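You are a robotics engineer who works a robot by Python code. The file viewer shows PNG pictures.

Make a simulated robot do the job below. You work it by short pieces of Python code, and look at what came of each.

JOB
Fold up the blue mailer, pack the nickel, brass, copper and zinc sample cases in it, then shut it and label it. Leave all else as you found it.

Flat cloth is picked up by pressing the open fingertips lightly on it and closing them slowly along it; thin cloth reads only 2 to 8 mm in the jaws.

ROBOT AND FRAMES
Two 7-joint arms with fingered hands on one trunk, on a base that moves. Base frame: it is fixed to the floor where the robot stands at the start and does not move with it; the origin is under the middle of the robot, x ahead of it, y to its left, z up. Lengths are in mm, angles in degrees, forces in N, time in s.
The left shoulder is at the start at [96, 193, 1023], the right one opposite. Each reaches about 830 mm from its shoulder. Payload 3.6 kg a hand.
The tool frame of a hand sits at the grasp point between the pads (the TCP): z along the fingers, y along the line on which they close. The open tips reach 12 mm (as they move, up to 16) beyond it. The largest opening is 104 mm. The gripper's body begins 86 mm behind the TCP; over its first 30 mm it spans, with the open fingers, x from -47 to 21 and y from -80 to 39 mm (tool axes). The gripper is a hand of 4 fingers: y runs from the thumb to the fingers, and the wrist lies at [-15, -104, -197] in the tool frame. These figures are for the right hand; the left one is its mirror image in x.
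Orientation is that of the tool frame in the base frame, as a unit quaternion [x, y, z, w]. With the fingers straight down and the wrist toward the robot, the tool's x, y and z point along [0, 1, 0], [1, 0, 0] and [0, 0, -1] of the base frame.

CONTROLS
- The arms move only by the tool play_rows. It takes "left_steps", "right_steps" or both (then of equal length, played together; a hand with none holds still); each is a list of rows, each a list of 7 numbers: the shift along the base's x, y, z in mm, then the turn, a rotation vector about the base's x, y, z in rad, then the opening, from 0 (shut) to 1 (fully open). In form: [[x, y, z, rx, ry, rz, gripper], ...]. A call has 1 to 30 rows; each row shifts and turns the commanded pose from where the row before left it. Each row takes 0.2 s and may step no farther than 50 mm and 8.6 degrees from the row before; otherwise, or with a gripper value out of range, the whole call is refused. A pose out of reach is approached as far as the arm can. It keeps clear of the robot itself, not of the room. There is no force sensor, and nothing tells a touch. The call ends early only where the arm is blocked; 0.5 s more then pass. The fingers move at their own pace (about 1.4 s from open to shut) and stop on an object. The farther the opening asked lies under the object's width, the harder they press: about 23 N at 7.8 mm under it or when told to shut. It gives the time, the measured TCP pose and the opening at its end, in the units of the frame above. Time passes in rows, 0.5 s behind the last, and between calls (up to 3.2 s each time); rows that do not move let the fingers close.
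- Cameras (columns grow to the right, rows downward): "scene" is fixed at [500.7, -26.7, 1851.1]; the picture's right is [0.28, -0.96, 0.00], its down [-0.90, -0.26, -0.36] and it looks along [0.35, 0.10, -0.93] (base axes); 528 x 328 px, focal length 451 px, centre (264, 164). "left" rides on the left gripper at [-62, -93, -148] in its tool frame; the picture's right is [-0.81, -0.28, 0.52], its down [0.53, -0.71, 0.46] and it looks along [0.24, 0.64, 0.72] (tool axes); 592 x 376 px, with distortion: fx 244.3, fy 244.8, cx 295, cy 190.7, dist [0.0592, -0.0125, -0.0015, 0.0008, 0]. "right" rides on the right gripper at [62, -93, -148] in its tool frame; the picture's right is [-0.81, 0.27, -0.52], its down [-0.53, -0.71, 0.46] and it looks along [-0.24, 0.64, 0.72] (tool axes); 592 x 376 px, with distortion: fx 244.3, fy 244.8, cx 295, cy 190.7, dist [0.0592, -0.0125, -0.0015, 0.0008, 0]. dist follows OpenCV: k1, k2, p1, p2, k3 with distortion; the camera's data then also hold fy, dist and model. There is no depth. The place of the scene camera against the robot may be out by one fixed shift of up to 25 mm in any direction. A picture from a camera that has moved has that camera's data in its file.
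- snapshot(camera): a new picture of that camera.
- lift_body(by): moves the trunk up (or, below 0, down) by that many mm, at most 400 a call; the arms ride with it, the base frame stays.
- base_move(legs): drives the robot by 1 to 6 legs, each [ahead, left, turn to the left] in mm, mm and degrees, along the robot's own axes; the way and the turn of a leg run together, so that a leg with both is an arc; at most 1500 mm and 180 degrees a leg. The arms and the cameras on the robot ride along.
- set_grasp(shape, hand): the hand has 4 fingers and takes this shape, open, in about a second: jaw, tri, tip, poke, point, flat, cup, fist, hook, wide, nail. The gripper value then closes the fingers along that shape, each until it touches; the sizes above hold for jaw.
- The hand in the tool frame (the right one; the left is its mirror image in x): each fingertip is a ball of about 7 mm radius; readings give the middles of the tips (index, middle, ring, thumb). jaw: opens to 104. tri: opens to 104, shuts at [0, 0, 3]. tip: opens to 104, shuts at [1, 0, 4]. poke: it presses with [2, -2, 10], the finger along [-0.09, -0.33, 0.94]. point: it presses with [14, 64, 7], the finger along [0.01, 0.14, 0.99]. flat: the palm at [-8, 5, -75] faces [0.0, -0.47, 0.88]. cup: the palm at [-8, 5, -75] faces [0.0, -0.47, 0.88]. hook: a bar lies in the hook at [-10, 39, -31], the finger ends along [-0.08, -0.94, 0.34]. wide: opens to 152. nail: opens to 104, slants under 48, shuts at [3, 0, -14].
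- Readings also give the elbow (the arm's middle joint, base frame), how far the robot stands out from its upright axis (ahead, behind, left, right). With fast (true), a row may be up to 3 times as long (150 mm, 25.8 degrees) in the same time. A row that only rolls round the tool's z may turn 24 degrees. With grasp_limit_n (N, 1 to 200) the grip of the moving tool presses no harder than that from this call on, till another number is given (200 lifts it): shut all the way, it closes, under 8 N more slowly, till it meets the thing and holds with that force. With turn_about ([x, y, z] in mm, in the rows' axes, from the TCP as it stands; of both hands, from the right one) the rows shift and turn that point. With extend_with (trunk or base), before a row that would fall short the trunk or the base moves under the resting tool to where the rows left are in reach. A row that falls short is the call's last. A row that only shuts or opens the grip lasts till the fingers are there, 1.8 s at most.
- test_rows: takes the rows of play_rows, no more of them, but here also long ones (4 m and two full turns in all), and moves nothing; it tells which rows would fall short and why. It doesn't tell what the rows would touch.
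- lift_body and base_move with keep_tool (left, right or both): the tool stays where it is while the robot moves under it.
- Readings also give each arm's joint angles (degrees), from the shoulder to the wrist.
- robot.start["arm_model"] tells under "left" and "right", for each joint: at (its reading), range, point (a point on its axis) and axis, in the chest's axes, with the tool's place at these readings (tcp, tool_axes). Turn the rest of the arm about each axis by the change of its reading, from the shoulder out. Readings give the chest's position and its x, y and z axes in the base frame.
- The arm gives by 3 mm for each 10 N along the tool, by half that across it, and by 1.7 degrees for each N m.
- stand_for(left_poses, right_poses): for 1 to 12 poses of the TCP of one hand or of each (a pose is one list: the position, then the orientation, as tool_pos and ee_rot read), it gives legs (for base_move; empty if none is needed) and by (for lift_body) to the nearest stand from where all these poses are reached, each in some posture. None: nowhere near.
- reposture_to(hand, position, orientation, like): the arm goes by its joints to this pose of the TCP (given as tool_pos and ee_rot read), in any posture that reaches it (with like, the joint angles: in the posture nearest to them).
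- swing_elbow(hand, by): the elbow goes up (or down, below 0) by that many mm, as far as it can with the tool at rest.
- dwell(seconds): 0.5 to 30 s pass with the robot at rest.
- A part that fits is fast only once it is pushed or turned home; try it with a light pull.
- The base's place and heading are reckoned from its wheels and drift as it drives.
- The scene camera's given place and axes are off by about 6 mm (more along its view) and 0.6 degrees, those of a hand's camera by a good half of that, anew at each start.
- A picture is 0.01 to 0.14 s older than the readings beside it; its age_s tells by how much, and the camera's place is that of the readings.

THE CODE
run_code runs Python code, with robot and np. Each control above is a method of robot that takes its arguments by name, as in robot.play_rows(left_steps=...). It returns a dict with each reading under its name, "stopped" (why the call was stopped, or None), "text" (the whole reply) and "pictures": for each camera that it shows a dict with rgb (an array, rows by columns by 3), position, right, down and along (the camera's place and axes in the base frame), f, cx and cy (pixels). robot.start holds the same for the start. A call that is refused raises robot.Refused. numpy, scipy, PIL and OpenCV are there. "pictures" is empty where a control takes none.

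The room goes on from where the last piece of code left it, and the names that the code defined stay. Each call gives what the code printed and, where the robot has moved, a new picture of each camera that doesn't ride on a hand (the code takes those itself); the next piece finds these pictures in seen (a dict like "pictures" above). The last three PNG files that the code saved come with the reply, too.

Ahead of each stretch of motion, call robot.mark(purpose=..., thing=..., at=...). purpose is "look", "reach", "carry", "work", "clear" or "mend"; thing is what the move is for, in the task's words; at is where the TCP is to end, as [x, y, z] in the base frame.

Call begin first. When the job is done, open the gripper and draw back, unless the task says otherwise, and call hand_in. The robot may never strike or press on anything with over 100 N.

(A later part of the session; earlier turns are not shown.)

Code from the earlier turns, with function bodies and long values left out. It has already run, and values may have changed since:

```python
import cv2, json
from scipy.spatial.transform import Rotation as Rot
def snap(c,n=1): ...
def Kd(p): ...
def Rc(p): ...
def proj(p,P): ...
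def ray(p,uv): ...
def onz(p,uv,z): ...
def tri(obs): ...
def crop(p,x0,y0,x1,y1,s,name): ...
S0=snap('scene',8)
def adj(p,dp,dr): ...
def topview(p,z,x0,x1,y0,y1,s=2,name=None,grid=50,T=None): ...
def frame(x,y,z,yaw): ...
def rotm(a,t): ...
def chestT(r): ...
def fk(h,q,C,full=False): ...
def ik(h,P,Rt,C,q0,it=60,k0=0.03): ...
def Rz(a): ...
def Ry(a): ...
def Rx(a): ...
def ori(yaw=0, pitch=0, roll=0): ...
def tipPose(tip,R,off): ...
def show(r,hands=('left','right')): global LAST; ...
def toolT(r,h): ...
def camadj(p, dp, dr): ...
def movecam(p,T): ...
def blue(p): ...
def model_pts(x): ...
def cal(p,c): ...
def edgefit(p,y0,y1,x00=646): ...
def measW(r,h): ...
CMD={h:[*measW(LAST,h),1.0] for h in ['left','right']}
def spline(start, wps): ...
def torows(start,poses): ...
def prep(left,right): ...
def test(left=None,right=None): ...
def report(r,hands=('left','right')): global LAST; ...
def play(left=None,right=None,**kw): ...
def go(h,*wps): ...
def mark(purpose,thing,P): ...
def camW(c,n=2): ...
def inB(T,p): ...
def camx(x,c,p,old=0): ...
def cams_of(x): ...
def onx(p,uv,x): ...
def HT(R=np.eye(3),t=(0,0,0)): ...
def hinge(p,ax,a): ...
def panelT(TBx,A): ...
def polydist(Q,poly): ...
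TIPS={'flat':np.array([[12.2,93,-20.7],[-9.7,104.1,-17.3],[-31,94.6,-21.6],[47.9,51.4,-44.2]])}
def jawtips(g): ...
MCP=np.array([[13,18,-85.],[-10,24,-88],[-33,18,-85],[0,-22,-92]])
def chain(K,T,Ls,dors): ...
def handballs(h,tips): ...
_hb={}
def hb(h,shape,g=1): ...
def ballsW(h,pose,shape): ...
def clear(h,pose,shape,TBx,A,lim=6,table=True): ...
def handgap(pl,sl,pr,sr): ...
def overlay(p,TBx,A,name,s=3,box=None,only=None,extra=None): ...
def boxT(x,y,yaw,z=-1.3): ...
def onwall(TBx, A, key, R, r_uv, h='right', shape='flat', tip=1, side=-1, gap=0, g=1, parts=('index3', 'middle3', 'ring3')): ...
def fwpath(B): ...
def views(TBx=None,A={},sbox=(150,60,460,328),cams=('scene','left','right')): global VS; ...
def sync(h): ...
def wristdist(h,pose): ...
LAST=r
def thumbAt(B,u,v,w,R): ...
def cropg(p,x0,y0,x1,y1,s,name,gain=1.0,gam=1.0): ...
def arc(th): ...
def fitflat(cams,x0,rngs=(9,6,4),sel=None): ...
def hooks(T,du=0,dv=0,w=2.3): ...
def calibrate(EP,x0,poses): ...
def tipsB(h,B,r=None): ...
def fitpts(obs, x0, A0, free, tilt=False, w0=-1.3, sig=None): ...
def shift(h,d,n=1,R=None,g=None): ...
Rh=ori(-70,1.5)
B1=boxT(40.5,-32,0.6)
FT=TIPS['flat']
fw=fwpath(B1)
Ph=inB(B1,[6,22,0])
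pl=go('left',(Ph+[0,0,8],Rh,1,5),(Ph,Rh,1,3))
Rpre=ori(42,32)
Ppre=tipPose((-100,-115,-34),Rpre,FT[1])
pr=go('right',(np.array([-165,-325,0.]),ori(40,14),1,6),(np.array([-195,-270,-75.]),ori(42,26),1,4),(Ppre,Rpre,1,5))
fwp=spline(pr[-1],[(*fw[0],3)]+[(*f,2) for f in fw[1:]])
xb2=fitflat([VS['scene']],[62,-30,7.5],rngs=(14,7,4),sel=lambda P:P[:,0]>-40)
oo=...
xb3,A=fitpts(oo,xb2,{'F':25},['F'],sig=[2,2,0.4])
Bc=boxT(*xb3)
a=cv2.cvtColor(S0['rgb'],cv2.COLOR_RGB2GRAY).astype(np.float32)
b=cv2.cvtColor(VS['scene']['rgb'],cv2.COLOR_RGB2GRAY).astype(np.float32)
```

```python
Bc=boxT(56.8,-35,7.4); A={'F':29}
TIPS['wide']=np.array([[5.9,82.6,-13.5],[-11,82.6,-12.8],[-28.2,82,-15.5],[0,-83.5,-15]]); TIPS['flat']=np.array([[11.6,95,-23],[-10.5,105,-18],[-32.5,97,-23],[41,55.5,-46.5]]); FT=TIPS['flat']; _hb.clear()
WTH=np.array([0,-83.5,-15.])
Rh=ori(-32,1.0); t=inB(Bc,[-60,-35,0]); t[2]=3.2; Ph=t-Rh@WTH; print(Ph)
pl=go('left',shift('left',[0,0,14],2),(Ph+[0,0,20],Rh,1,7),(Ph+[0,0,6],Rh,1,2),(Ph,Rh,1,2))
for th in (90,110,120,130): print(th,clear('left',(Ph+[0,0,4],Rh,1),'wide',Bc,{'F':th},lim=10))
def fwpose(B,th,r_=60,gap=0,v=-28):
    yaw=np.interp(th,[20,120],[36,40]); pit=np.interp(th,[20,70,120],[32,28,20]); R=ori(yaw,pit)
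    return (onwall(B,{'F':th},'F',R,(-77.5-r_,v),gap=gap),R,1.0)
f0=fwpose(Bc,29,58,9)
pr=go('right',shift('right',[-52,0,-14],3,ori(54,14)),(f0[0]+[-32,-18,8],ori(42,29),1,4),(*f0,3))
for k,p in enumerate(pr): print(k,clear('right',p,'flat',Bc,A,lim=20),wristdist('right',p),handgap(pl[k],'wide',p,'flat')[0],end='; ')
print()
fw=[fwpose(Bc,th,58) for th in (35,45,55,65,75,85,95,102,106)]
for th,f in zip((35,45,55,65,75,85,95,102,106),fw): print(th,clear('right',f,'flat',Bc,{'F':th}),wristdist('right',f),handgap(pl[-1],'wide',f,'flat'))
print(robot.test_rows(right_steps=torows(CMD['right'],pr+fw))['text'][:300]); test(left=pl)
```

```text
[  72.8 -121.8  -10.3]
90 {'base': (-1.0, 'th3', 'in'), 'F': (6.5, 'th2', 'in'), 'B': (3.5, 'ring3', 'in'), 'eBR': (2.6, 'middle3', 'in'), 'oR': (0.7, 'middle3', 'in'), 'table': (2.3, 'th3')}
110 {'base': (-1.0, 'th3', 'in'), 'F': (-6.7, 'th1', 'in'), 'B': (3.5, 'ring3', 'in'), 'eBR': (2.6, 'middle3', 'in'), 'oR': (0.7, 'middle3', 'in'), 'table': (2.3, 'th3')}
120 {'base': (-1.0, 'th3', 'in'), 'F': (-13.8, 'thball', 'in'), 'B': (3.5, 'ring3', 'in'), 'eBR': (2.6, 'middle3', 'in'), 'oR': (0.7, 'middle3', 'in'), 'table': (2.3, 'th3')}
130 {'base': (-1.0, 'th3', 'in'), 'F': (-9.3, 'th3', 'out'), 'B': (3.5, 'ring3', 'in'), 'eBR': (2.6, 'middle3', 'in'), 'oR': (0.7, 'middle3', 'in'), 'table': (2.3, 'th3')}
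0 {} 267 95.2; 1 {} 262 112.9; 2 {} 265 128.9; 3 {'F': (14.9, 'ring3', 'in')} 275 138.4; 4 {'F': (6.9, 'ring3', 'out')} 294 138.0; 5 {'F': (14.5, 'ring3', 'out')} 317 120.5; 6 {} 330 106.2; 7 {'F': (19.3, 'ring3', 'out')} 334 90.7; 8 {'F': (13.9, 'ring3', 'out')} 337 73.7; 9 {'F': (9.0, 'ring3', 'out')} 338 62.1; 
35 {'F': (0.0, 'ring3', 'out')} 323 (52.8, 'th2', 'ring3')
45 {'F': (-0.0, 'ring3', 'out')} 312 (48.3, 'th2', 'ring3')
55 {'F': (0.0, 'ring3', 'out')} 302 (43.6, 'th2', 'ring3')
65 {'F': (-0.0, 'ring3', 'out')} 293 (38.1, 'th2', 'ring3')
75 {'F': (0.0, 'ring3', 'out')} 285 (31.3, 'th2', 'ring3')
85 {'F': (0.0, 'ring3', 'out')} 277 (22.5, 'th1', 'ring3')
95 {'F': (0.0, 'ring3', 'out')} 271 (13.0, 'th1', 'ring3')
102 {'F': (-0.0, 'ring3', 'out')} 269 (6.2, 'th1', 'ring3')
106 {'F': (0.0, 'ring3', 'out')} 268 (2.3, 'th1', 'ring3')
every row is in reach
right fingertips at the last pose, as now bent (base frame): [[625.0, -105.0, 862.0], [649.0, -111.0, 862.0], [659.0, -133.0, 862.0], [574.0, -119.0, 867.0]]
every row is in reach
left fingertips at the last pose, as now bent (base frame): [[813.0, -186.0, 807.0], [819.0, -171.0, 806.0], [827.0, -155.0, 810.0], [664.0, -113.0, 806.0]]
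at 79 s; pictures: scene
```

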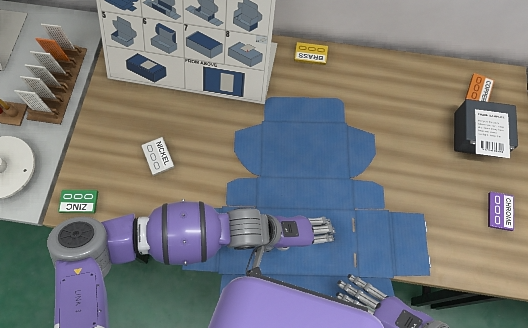

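```python
cL=movecam(VS['left'],np.linalg.inv(HT(*measW(LAST,'left')[::-1])))
print(onx(cL,np.array([955,985])/3,-10),onx(cL,np.array([782,885])/3,0),onx(cL,np.array([735,730])/3,0))
_oldhb=handballs
def handballs(h,tips):
    o,nm=_oldhb(h,tips)
    if tips[3][1]<-75:
        c=[MCP[3],np.array([0,-50,-47.]),np.array([0,-65,-29.]),tips[3]]
        o[nm=='thball',:3]=[[0,-32,-72],[0,-36,-66]]
        for k,n_ in enumerate(('th1','th2','th3')): o[nm==n_,:3]=np.linspace(c[k],c[k+1],(nm==n_).sum())
    return o,nm
_hb.clear()
Rh=ori(-18,1.0); t=inB(Bc,[-61,-30,0]); t[2]=3.0; Ph=t-Rh@WTH
pl=go('left',shift('left',[0,0,14],2),(Ph+[0,0,22],Rh,1,8),(Ph+[0,0,6],Rh,1,2),(Ph,Rh,1,2))
for th in (90,110,120,130): print(th,clear('left',(Ph+[0,0,4],Rh,1),'wide',Bc,{'F':th},lim=10))
print([clear('left',p,'wide',Bc,A,lim=5) for p in pl[1:11]])
pr=go('right',shift('right',[-54,0,-12],4,ori(54,14)),(f0[0]+[-36,-18,8],ori(42,29),1,5),(*f0,4))
print([handgap(a,'wide',b,'flat')[0] for a,b in zip(pl,pr)], handgap(pl[-1],'wide',fw[-1],'flat'))
mark('mend','front wall of the blue mailer',f0[0])
r=play(left=pl,right=pr)
mark('work','front wall of the blue mailer',fw[-1][0])
r=play(right=fw[:4])
views(Bc,{'F':65})
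```

```text
[-10.  -64.4 -27.9] [  0.  -48.5 -54.9] [  0.  -23.4 -60.3]
90 {'base': (-1.2, 'th3', 'in'), 'F': (7.0, 'th3', 'in'), 'B': (0.5, 'middle3', 'in'), 'eBR': (5.9, 'index3', 'in'), 'oR': (9.9, 'index3', 'in'), 'table': (2.1, 'th3')}
110 {'base': (-1.2, 'th3', 'in'), 'F': (3.2, 'th3', 'in'), 'B': (0.5, 'middle3', 'in'), 'eBR': (5.9, 'index3', 'in'), 'oR': (9.9, 'index3', 'in'), 'table': (2.1, 'th3')}
120 {'base': (-1.2, 'th3', 'in'), 'F': (0.6, 'thball', 'in'), 'B': (0.5, 'middle3', 'in'), 'eBR': (5.9, 'index3', 'in'), 'oR': (9.9, 'index3', 'in'), 'table': (2.1, 'th3')}
130 {'base': (-1.2, 'th3', 'in'), 'F': (-10.9, 'thball', 'in'), 'B': (0.5, 'middle3', 'in'), 'eBR': (5.9, 'index3', 'in'), 'oR': (9.9, 'index3', 'in'), 'table': (2.1, 'th3')}
[{}, {}, {}, {}, {}, {}, {}, {}, {}, {}]
[91.5, 103.9, 119.7, 134.7, 141.4, 123.9, 120.4, 106.5, 101.3, 93.9, 82.6, 70.6, 61.5] (24.3, 'thball', 'ring3')
Traceback (most recent call last):
  File "code46", line 20, in <module>
    r=play(left=pl,right=pr)
  File "code13", line 58, in play
    ps,rows,n=prep(left,right)
              ~~~~^^^^^^^^^^^^
  File "code13", line 46, in prep
    assert s_<=50 and t_<=8.6,(h,s_,t_)
           ^^^^^^^^^^^^^^^^^^
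AssertionError: ('left', np.float64(17.42503287871365), np.float64(9.547285604897134))
at 79 s; pictures: none, as the robot has not moved
```

```python
def prep(left,right):
    n=max(len(left or []),len(right or [])); ps={}
    for h,p in [('left',left),('right',right)]:
        if p: ps[h]=list(p)+[p[-1]]*(n-len(p))
    out={h:[] for h in ps}
    for k in range(n):
        m=1
        for h in ps:
            a=ps[h][k-1] if k else CMD[h]; b=ps[h][k]
            m=max(m,int(np.ceil(np.linalg.norm(b[0]-a[0])/49.5)),int(np.ceil(np.degrees(Rot.from_matrix(b[1]@a[1].T).magnitude())/8.5)))
        for h in ps:
            a=ps[h][k-1] if k else CMD[h]; b=ps[h][k]; rv=Rot.from_matrix(b[1]@a[1].T).as_rotvec()
            for j in range(1,m+1): t=j/m; out[h].append((a[0]+(b[0]-a[0])*t,Rot.from_rotvec(rv*t).as_matrix()@a[1],a[2]+(b[2]-a[2])*t))
    return out,{h:torows(CMD[h],p) for h,p in out.items()},len(next(iter(out.values())))
pl=go('left',shift('left',[0,0,14],2,ori(-66,1.5)),(Ph+[0,0,22],Rh,1,9),(Ph+[0,0,6],Rh,1,2),(Ph,Rh,1,2))
mark('mend','front wall of the blue mailer',f0[0])
r=play(left=pl,right=pr)
mark('work','front wall of the blue mailer',fw[-1][0])
r=play(right=fw[:4])
views(Bc,{'F':65})
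```

```text
t 82.5 stopped: None chest [325.8, -58.9, 1194.0]
left W [ 82.3 -96.8  -7.4] err [2.5 1.6 3.2] [-0.1  0.1  0.3] w 152.0 q [74.2, 8.1, -80.3, 97.2, 14.1, -80.1, 65.8] 
   tips [[-5.6, 81.6, -14.3], [11.5, 83.7, -13.6], [28.2, 83.0, -17.2], [0.8, -84.2, -15.4]]
right W [-147.8 -120.1  -61.7] err [-1.1 -0.5 -2.2] [-0.1 -0.1  0.2] w 96.0 q [21.9, 70.9, -81.8, 123.1, 87.1, 45.0, -57.9] 
   tips [[11.6, 95.8, -25.0], [-10.0, 102.6, -16.7], [-32.3, 98.1, -23.8], [40.2, 56.2, -46.9]]
t 83.7 stopped: None chest [325.9, -59.2, 1193.9]
right W [-126.1 -120.   -21.8] err [-2.4  0.3 -2.4] [-0.3  0.  -0.2] w 96.0 q [24.8, 77.1, -78.4, 133.1, 100.3, 39.1, -67.1] 
   tips [[11.6, 95.8, -25.0], [-10.0, 102.6, -16.7], [-31.1, 95.4, -21.6], [40.2, 56.2, -46.9]]
at 84 s; pictures: scene, a.png, b.png, c.png
```

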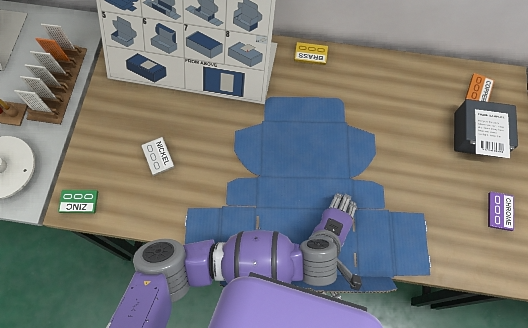

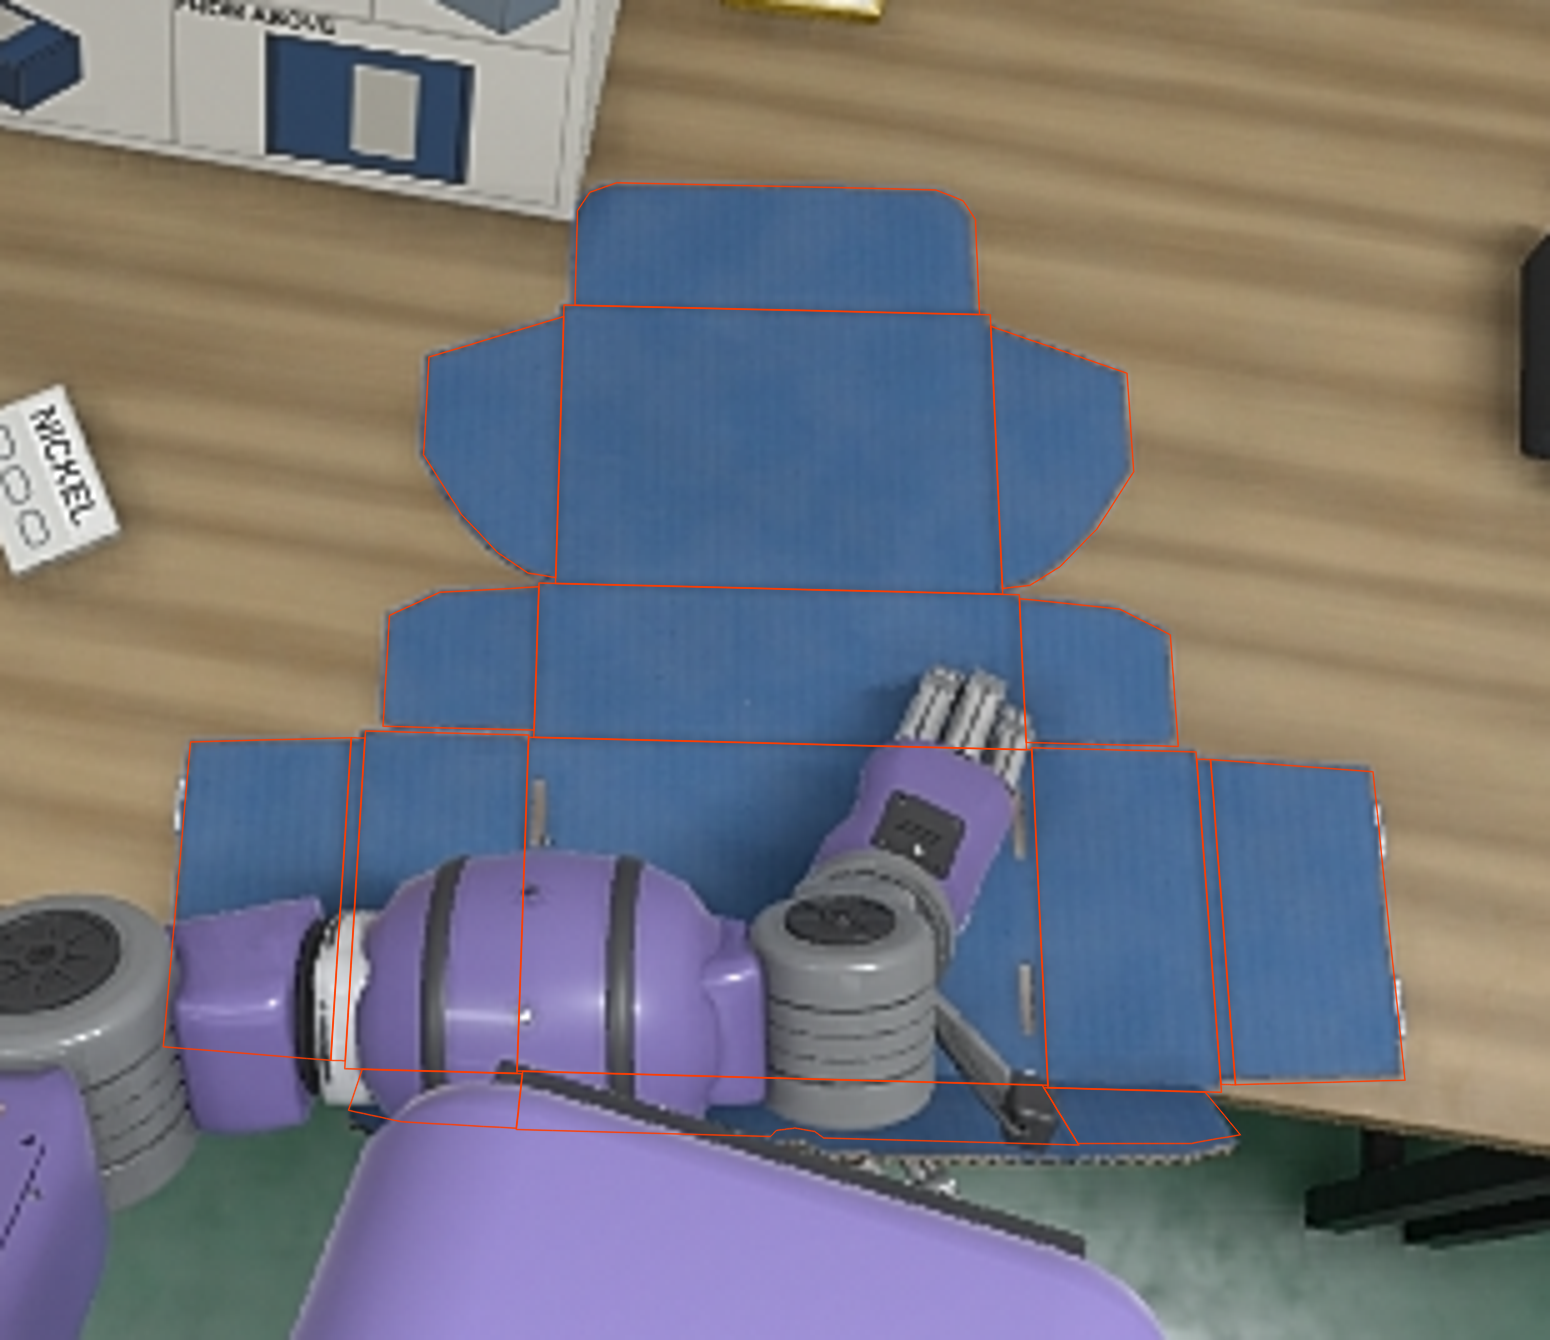

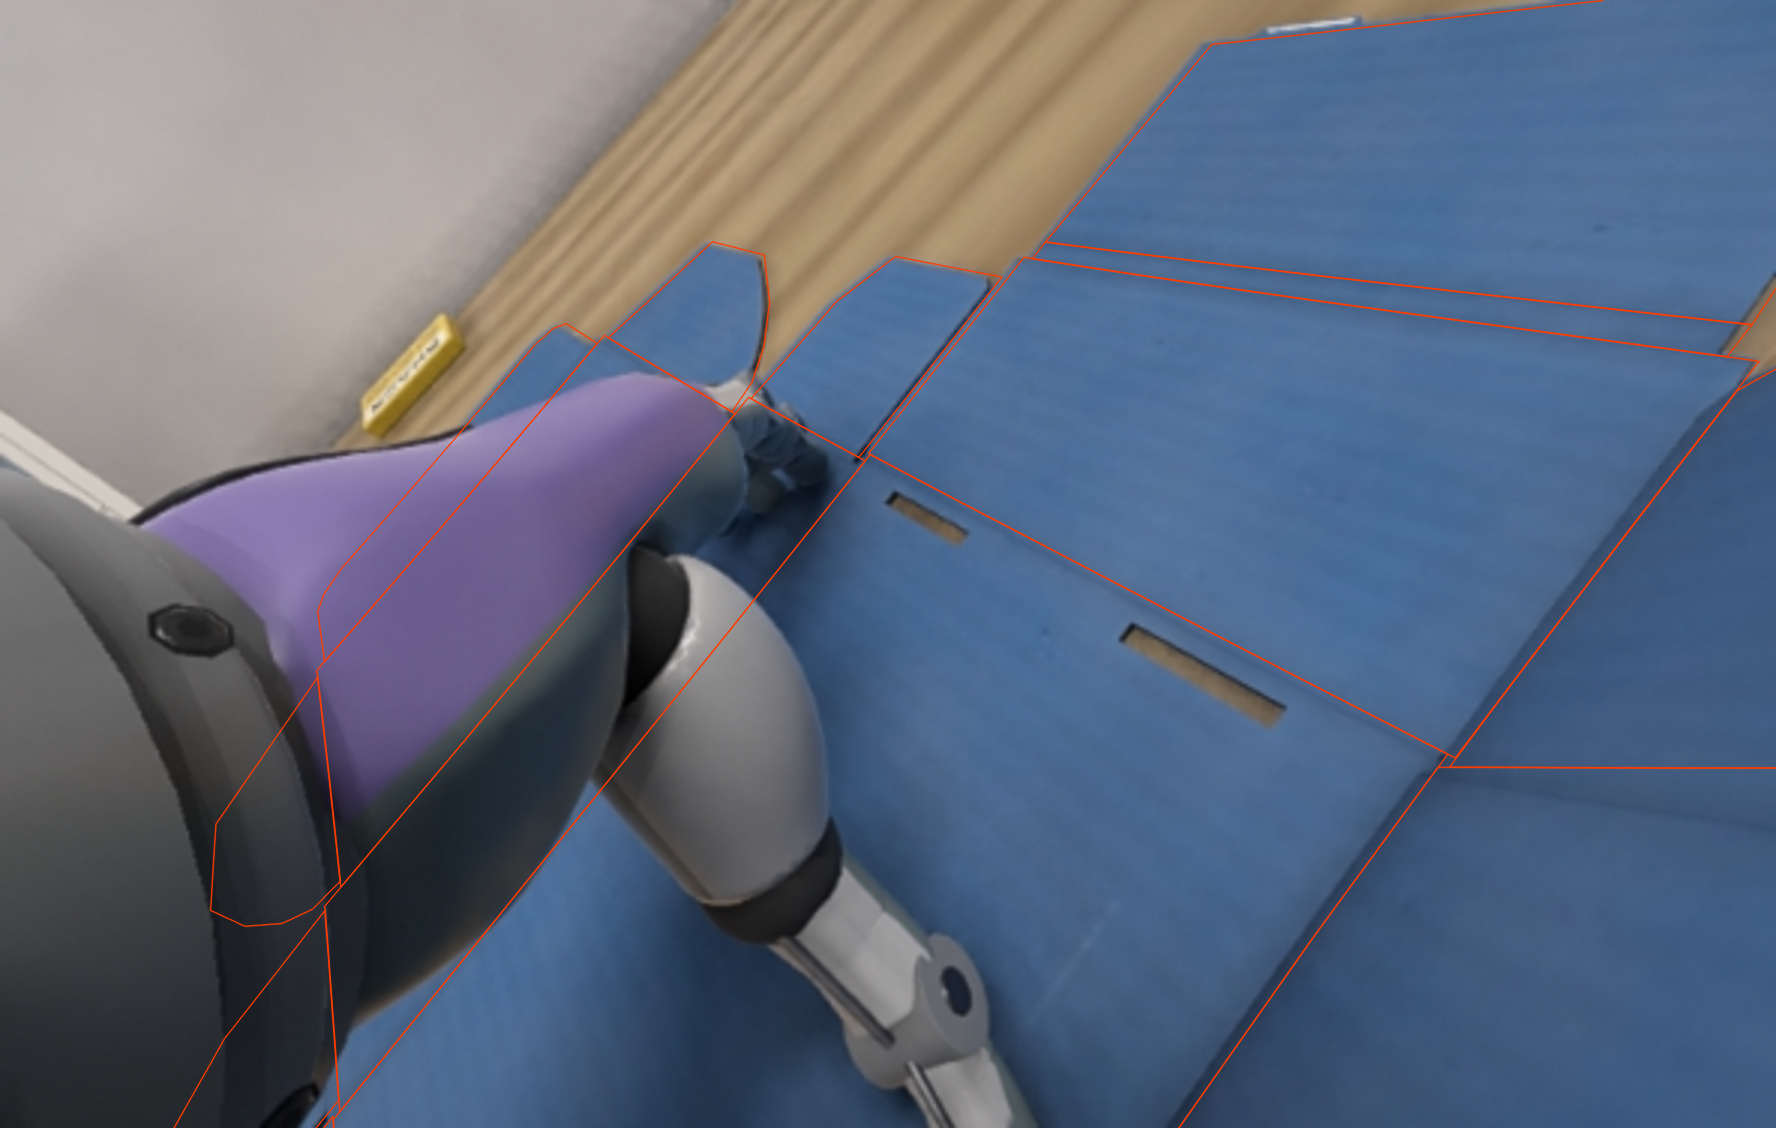

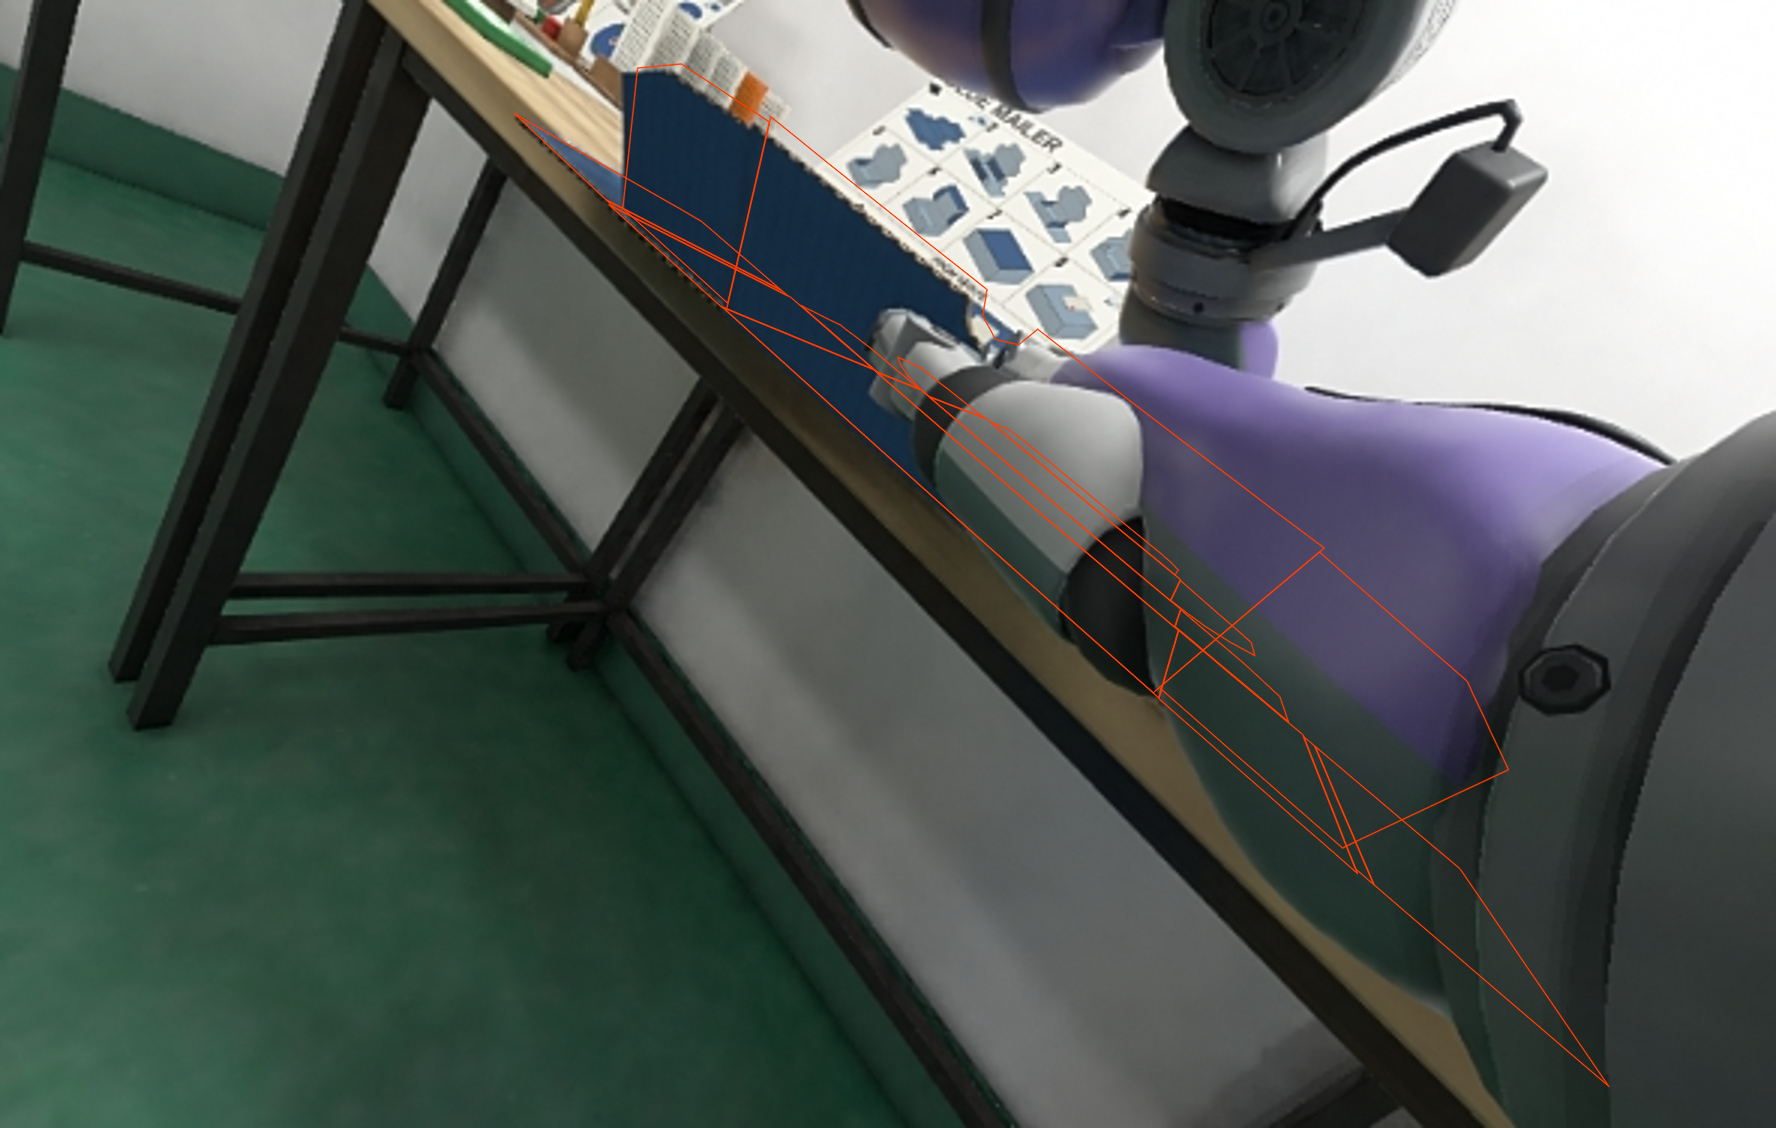

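```python
fw2=[fwpose(Bc,th,58) for th in (73,83,93,102,109,113)]
r=play(right=fw2)
views(Bc,{'F':107})
print(tipsB('left',Bc),tipsB('right',Bc))
```

```text
t 85.5 stopped: None chest [325.9, -59.2, 1193.9]
right W [ -81.  -120.2    1. ] err [ 0.4  1.4 -0.9] [ 0.  -0.4  0.4] w 96.0 q [36.0, 79.8, -74.5, 138.8, 134.4, 29.8, -89.9] 
   tips [[11.6, 95.8, -25.0], [-10.4, 104.4, -16.6], [-34.2, 100.7, -27.6], [40.2, 56.2, -46.9]]
[[  88.2 -105.2    8. ]
 [  95.7  -90.7    6.2]
 [ 103.8  -75.2   10.9]
 [ -59.2  -29.5    6.1]] [[ -86.7  -13.5   60.6]
 [ -65.5  -26.    56. ]
 [ -59.   -50.1   65. ]
 [-140.   -13.6   66.3]]
at 85 s; pictures: scene, a.png, b.png, c.png
```

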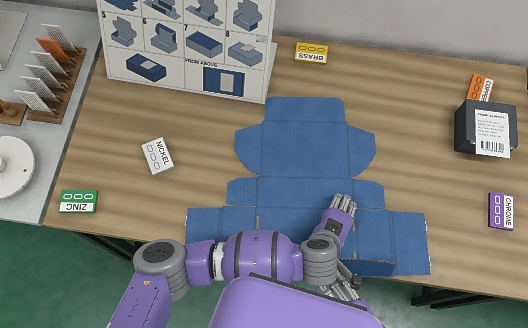

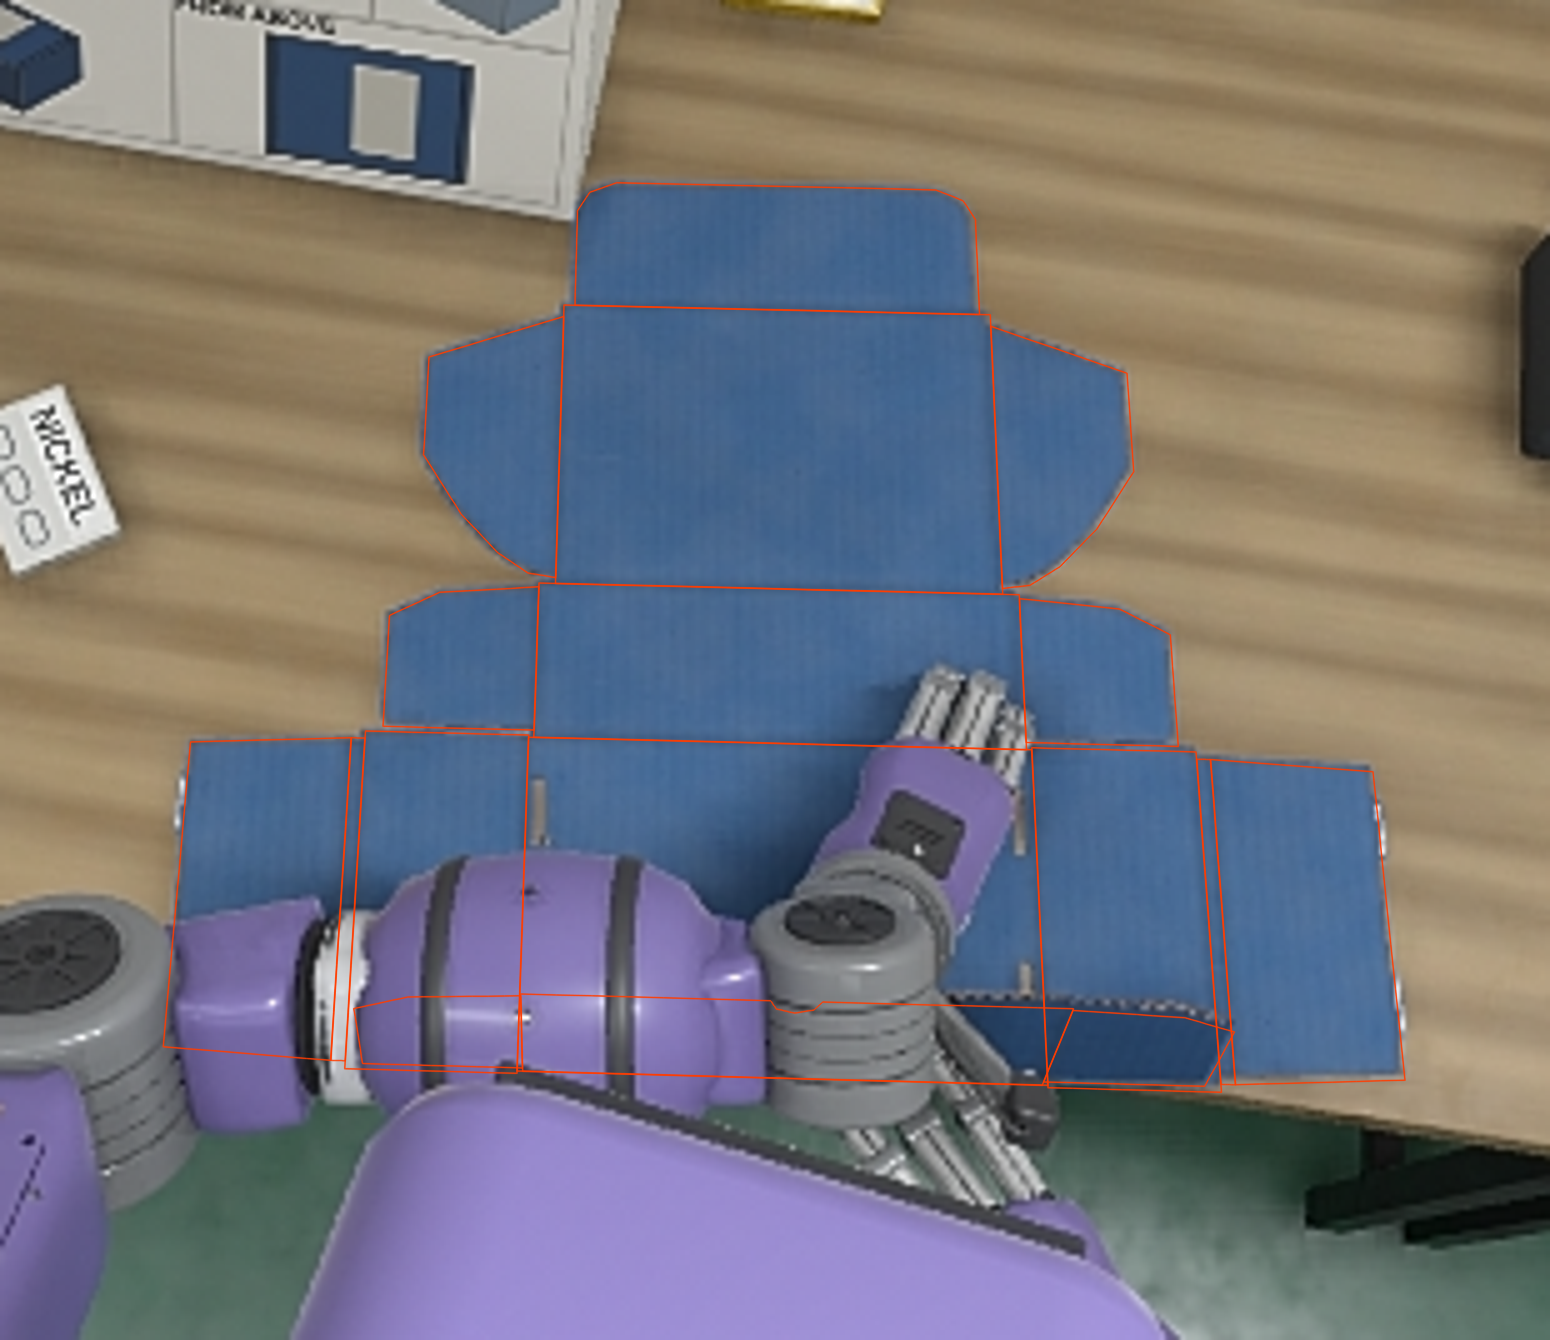

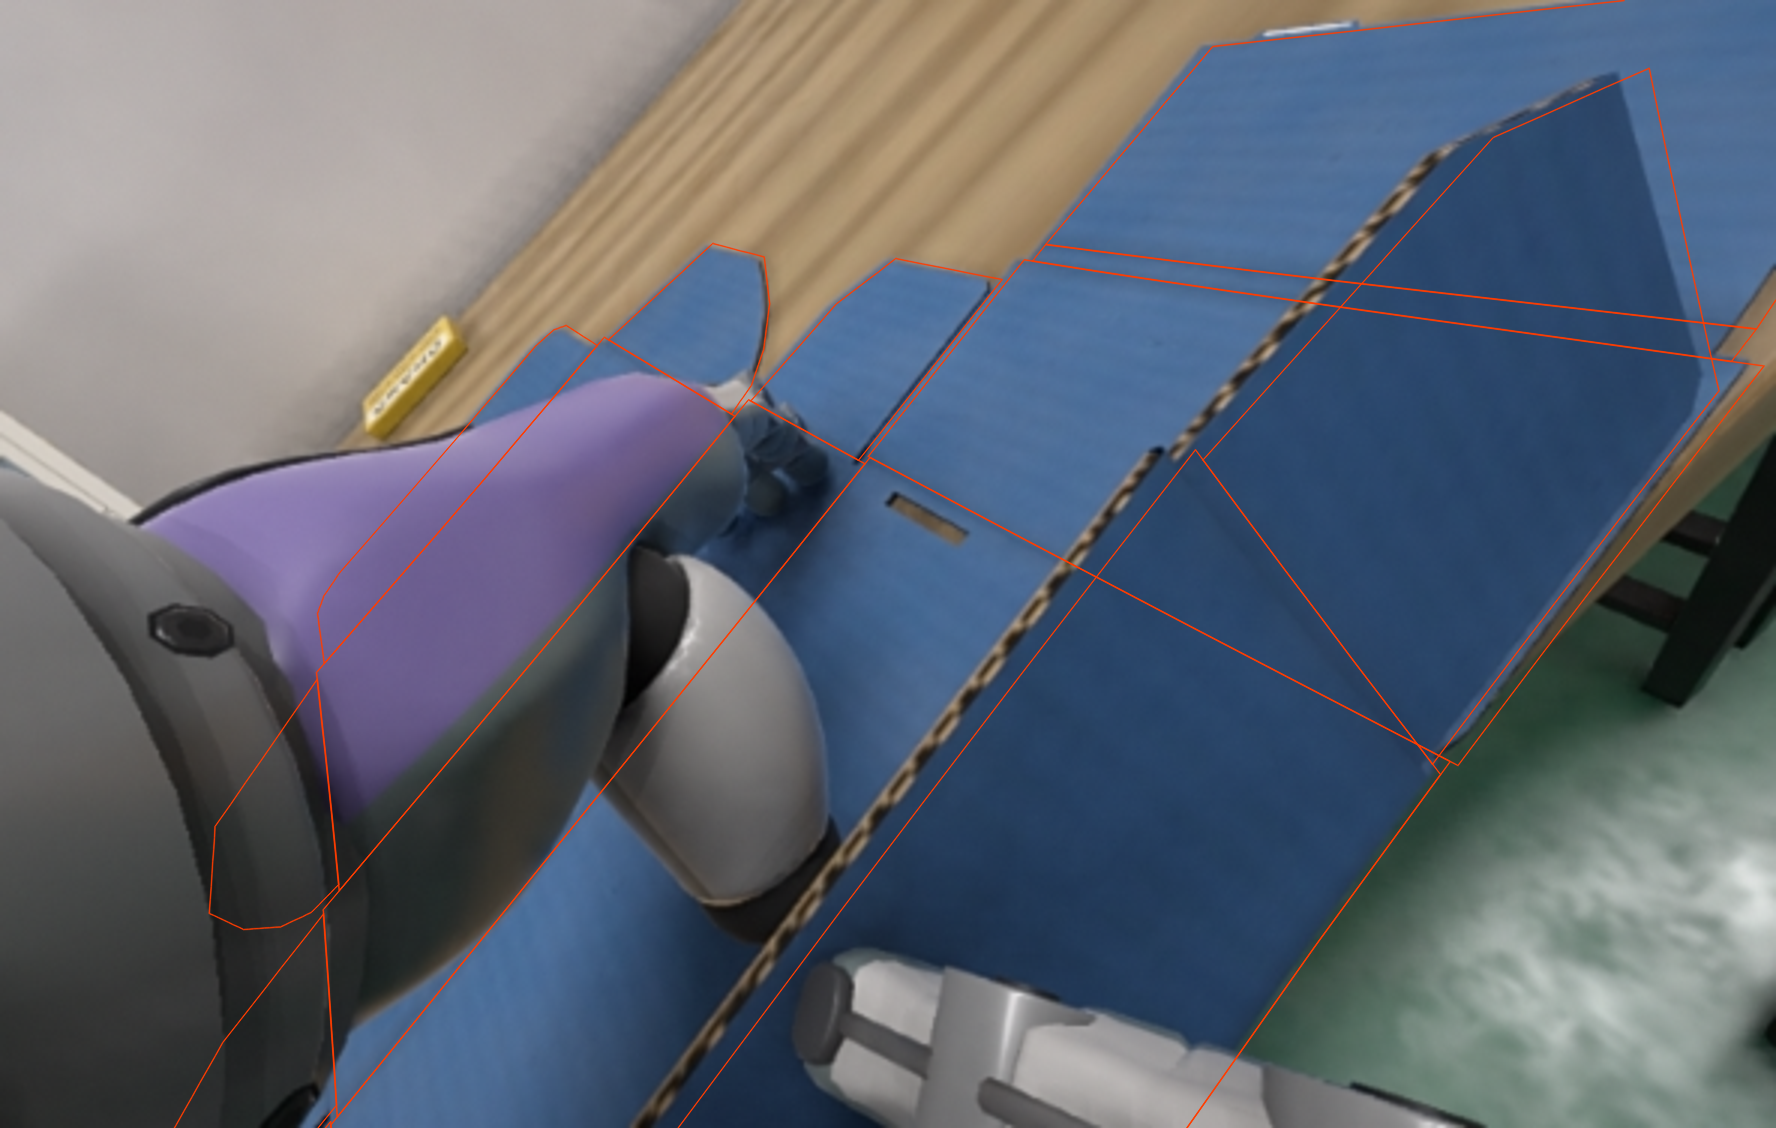

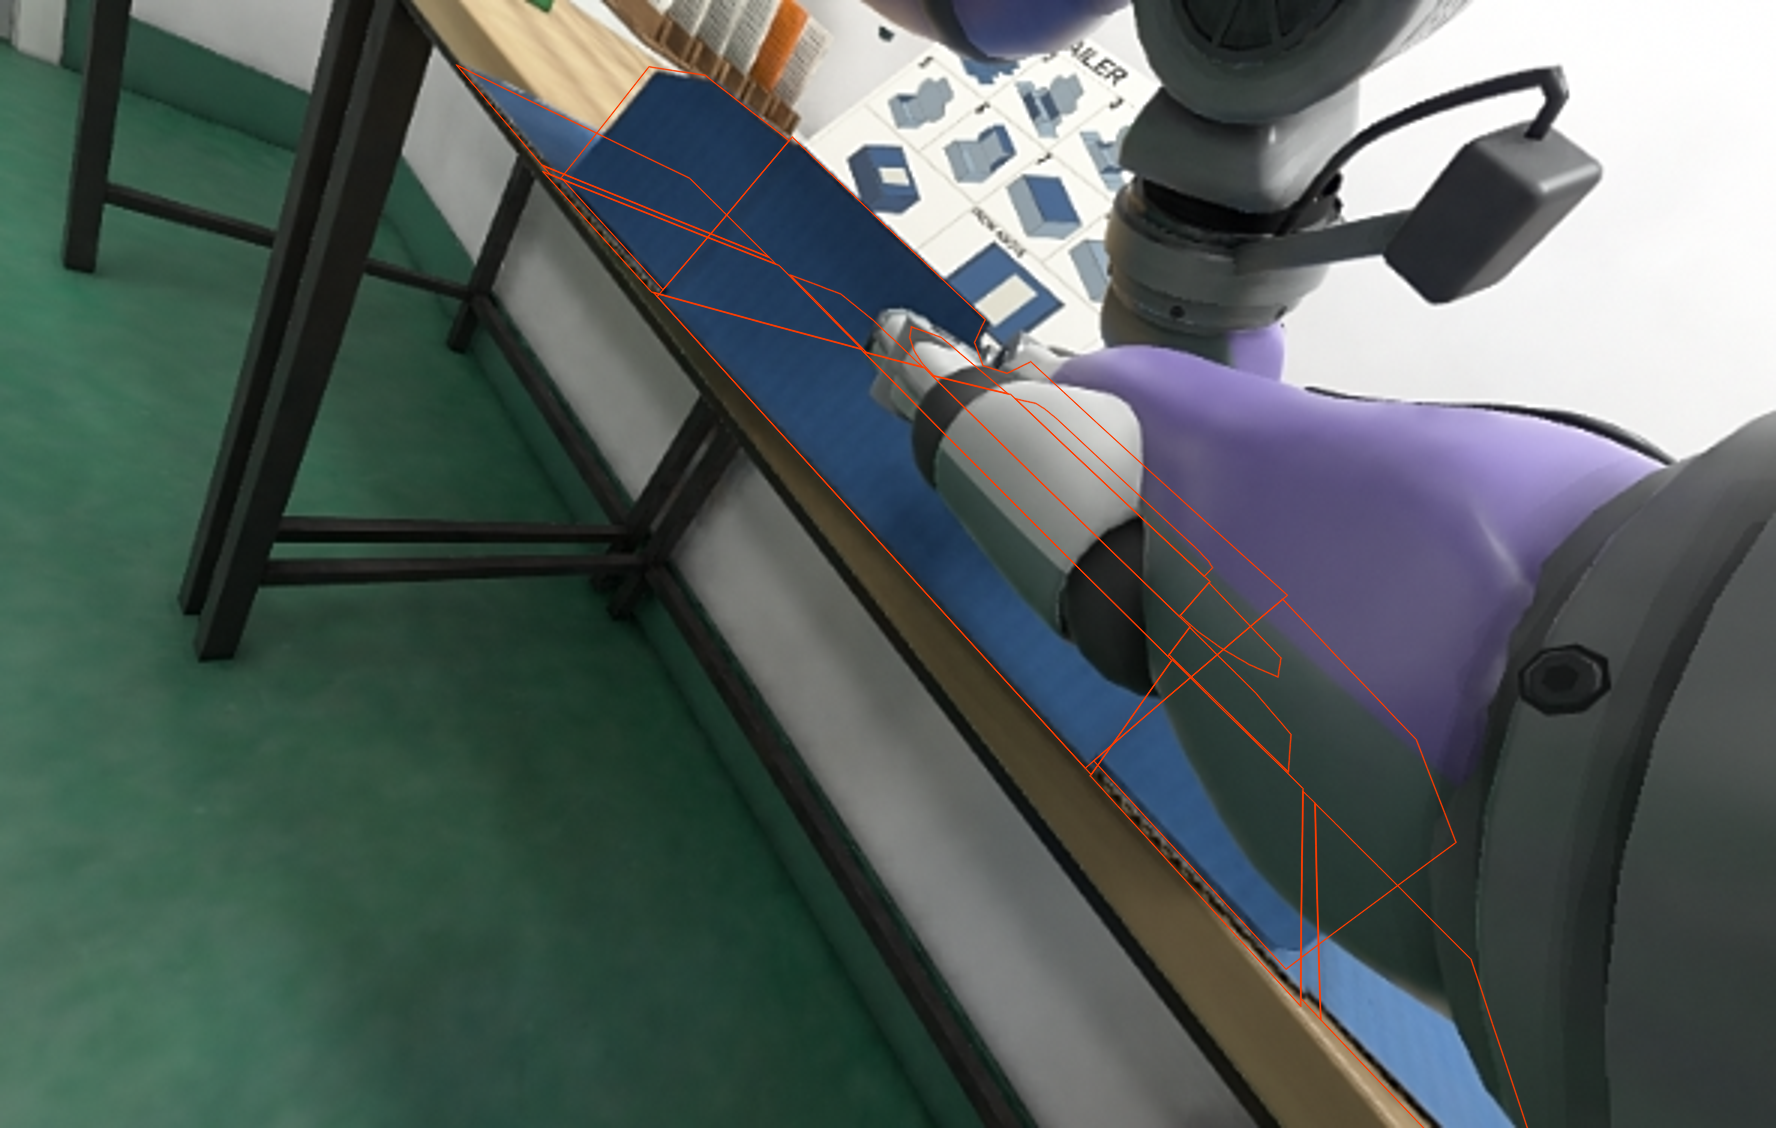

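```python
Bc=boxT(58.3,-35,7.4)
fitpts([(VS['left'],'F',(-154.7,-116,0),np.array([1157,452])/3),(VS['left'],'eFR',(-149,-164,0),np.array([1436,158])/3),(VS['left'],'base',(-77.5,-118,0),np.array([1436,760])/3),(VS['left'],'base',(57,-109,1.3),np.array([886,503])/3),(VS['left'],'base',(24.6,-109,1.3),np.array([959,546])/3)],[58,-35,7.4],{'F':108},['F'],sig=[2,2,0.3])
mark('clear','front wall of the blue mailer',fwpose(Bc,70)[0])
r=play(right=[fwpose(Bc,th,58) for th in (108,98,86,76,70)])
views(Bc,{'F':85},cams=('left',))
```

```text
pose [57.87, -34.51, 7.37] {'F': 110.2} res [-1.6, -0.9, 0.5, -1.3, 0.2, 1.4, -0.8, 0.1, -0.2, 0.6]
t 87.1 stopped: None chest [326.1, -59.1, 1193.9]
right W [-119.7 -121.6  -17.6] err [-1.3 -1.3 -1.6] [ 0.2 -0.3  0. ] w 96.0 q [24.6, 77.7, -76.5, 133.7, 101.6, 37.7, -67.3] 
   tips [[11.6, 95.8, -25.0], [-10.4, 104.4, -16.6], [-32.6, 96.2, -21.6], [40.2, 56.2, -46.9]]
at 87 s; pictures: scene, b.png
```

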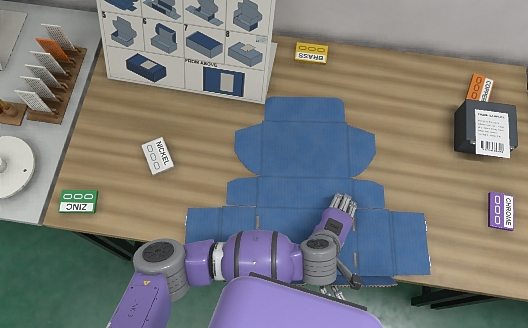

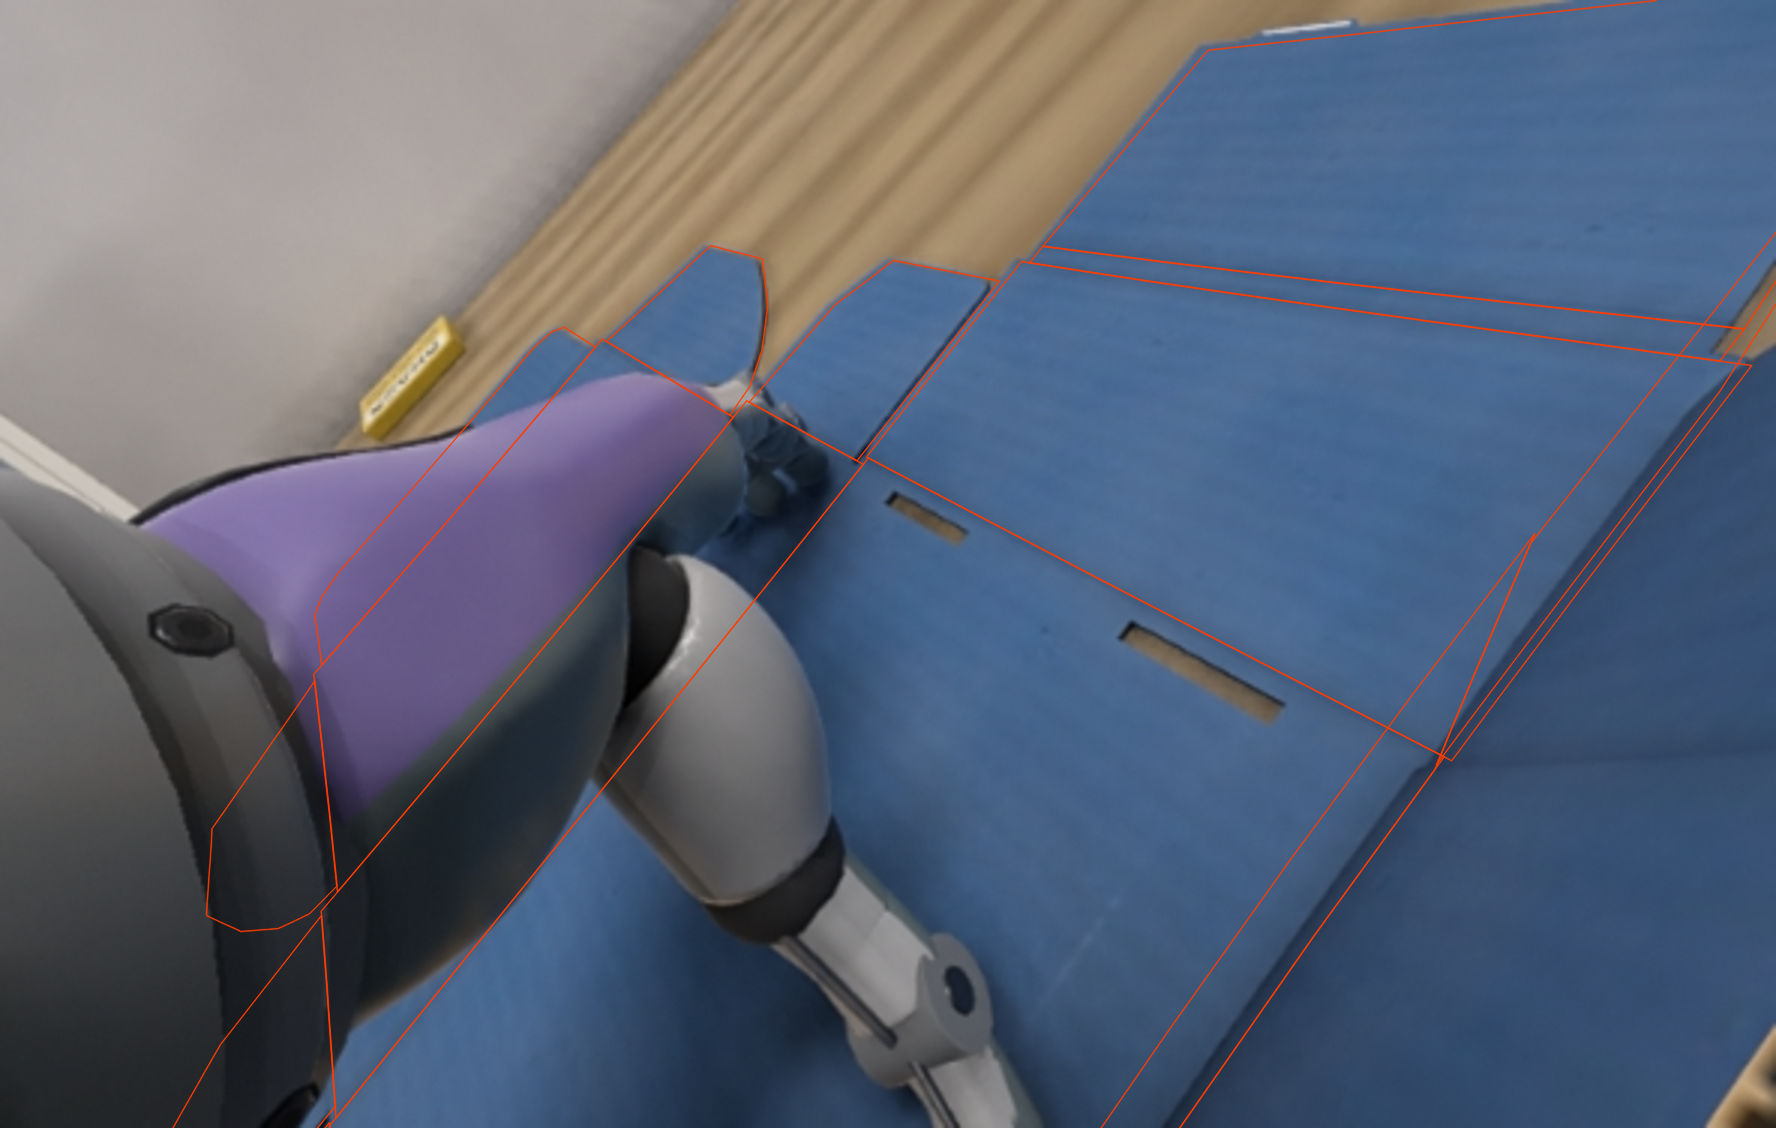

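```python
def wallang(px):  # front wall angle from the top edge of the right ear in the scene picture
    return fitpts([(VS['scene'],'eFR',(-149,-164,0),px)],[58,-34.5,7.4],{'F':65},['F'],sig=[.01,.01,.01])
r=play(right=[fwpose(Bc,th,58) for th in (62,52,46)])
Bc=boxT(58,-34.5,7.4)
views(Bc,{'F':60},cams=('scene','right'),sbox=(280,220,440,320))
```

```text
t 88.1 stopped: None chest [326.0, -59.1, 1193.9]
right W [-135.5 -121.2  -35. ] err [-1.2 -1.3 -0. ] [-0.1  0.   0.1] w 96.0 q [21.8, 74.9, -78.1, 129.2, 93.3, 41.2, -62.0] 
   tips [[11.6, 95.8, -25.0], [-10.4, 104.4, -16.6], [-32.7, 98.5, -23.2], [40.2, 56.2, -46.9]]
at 88 s; pictures: scene, a.png, c.png
```

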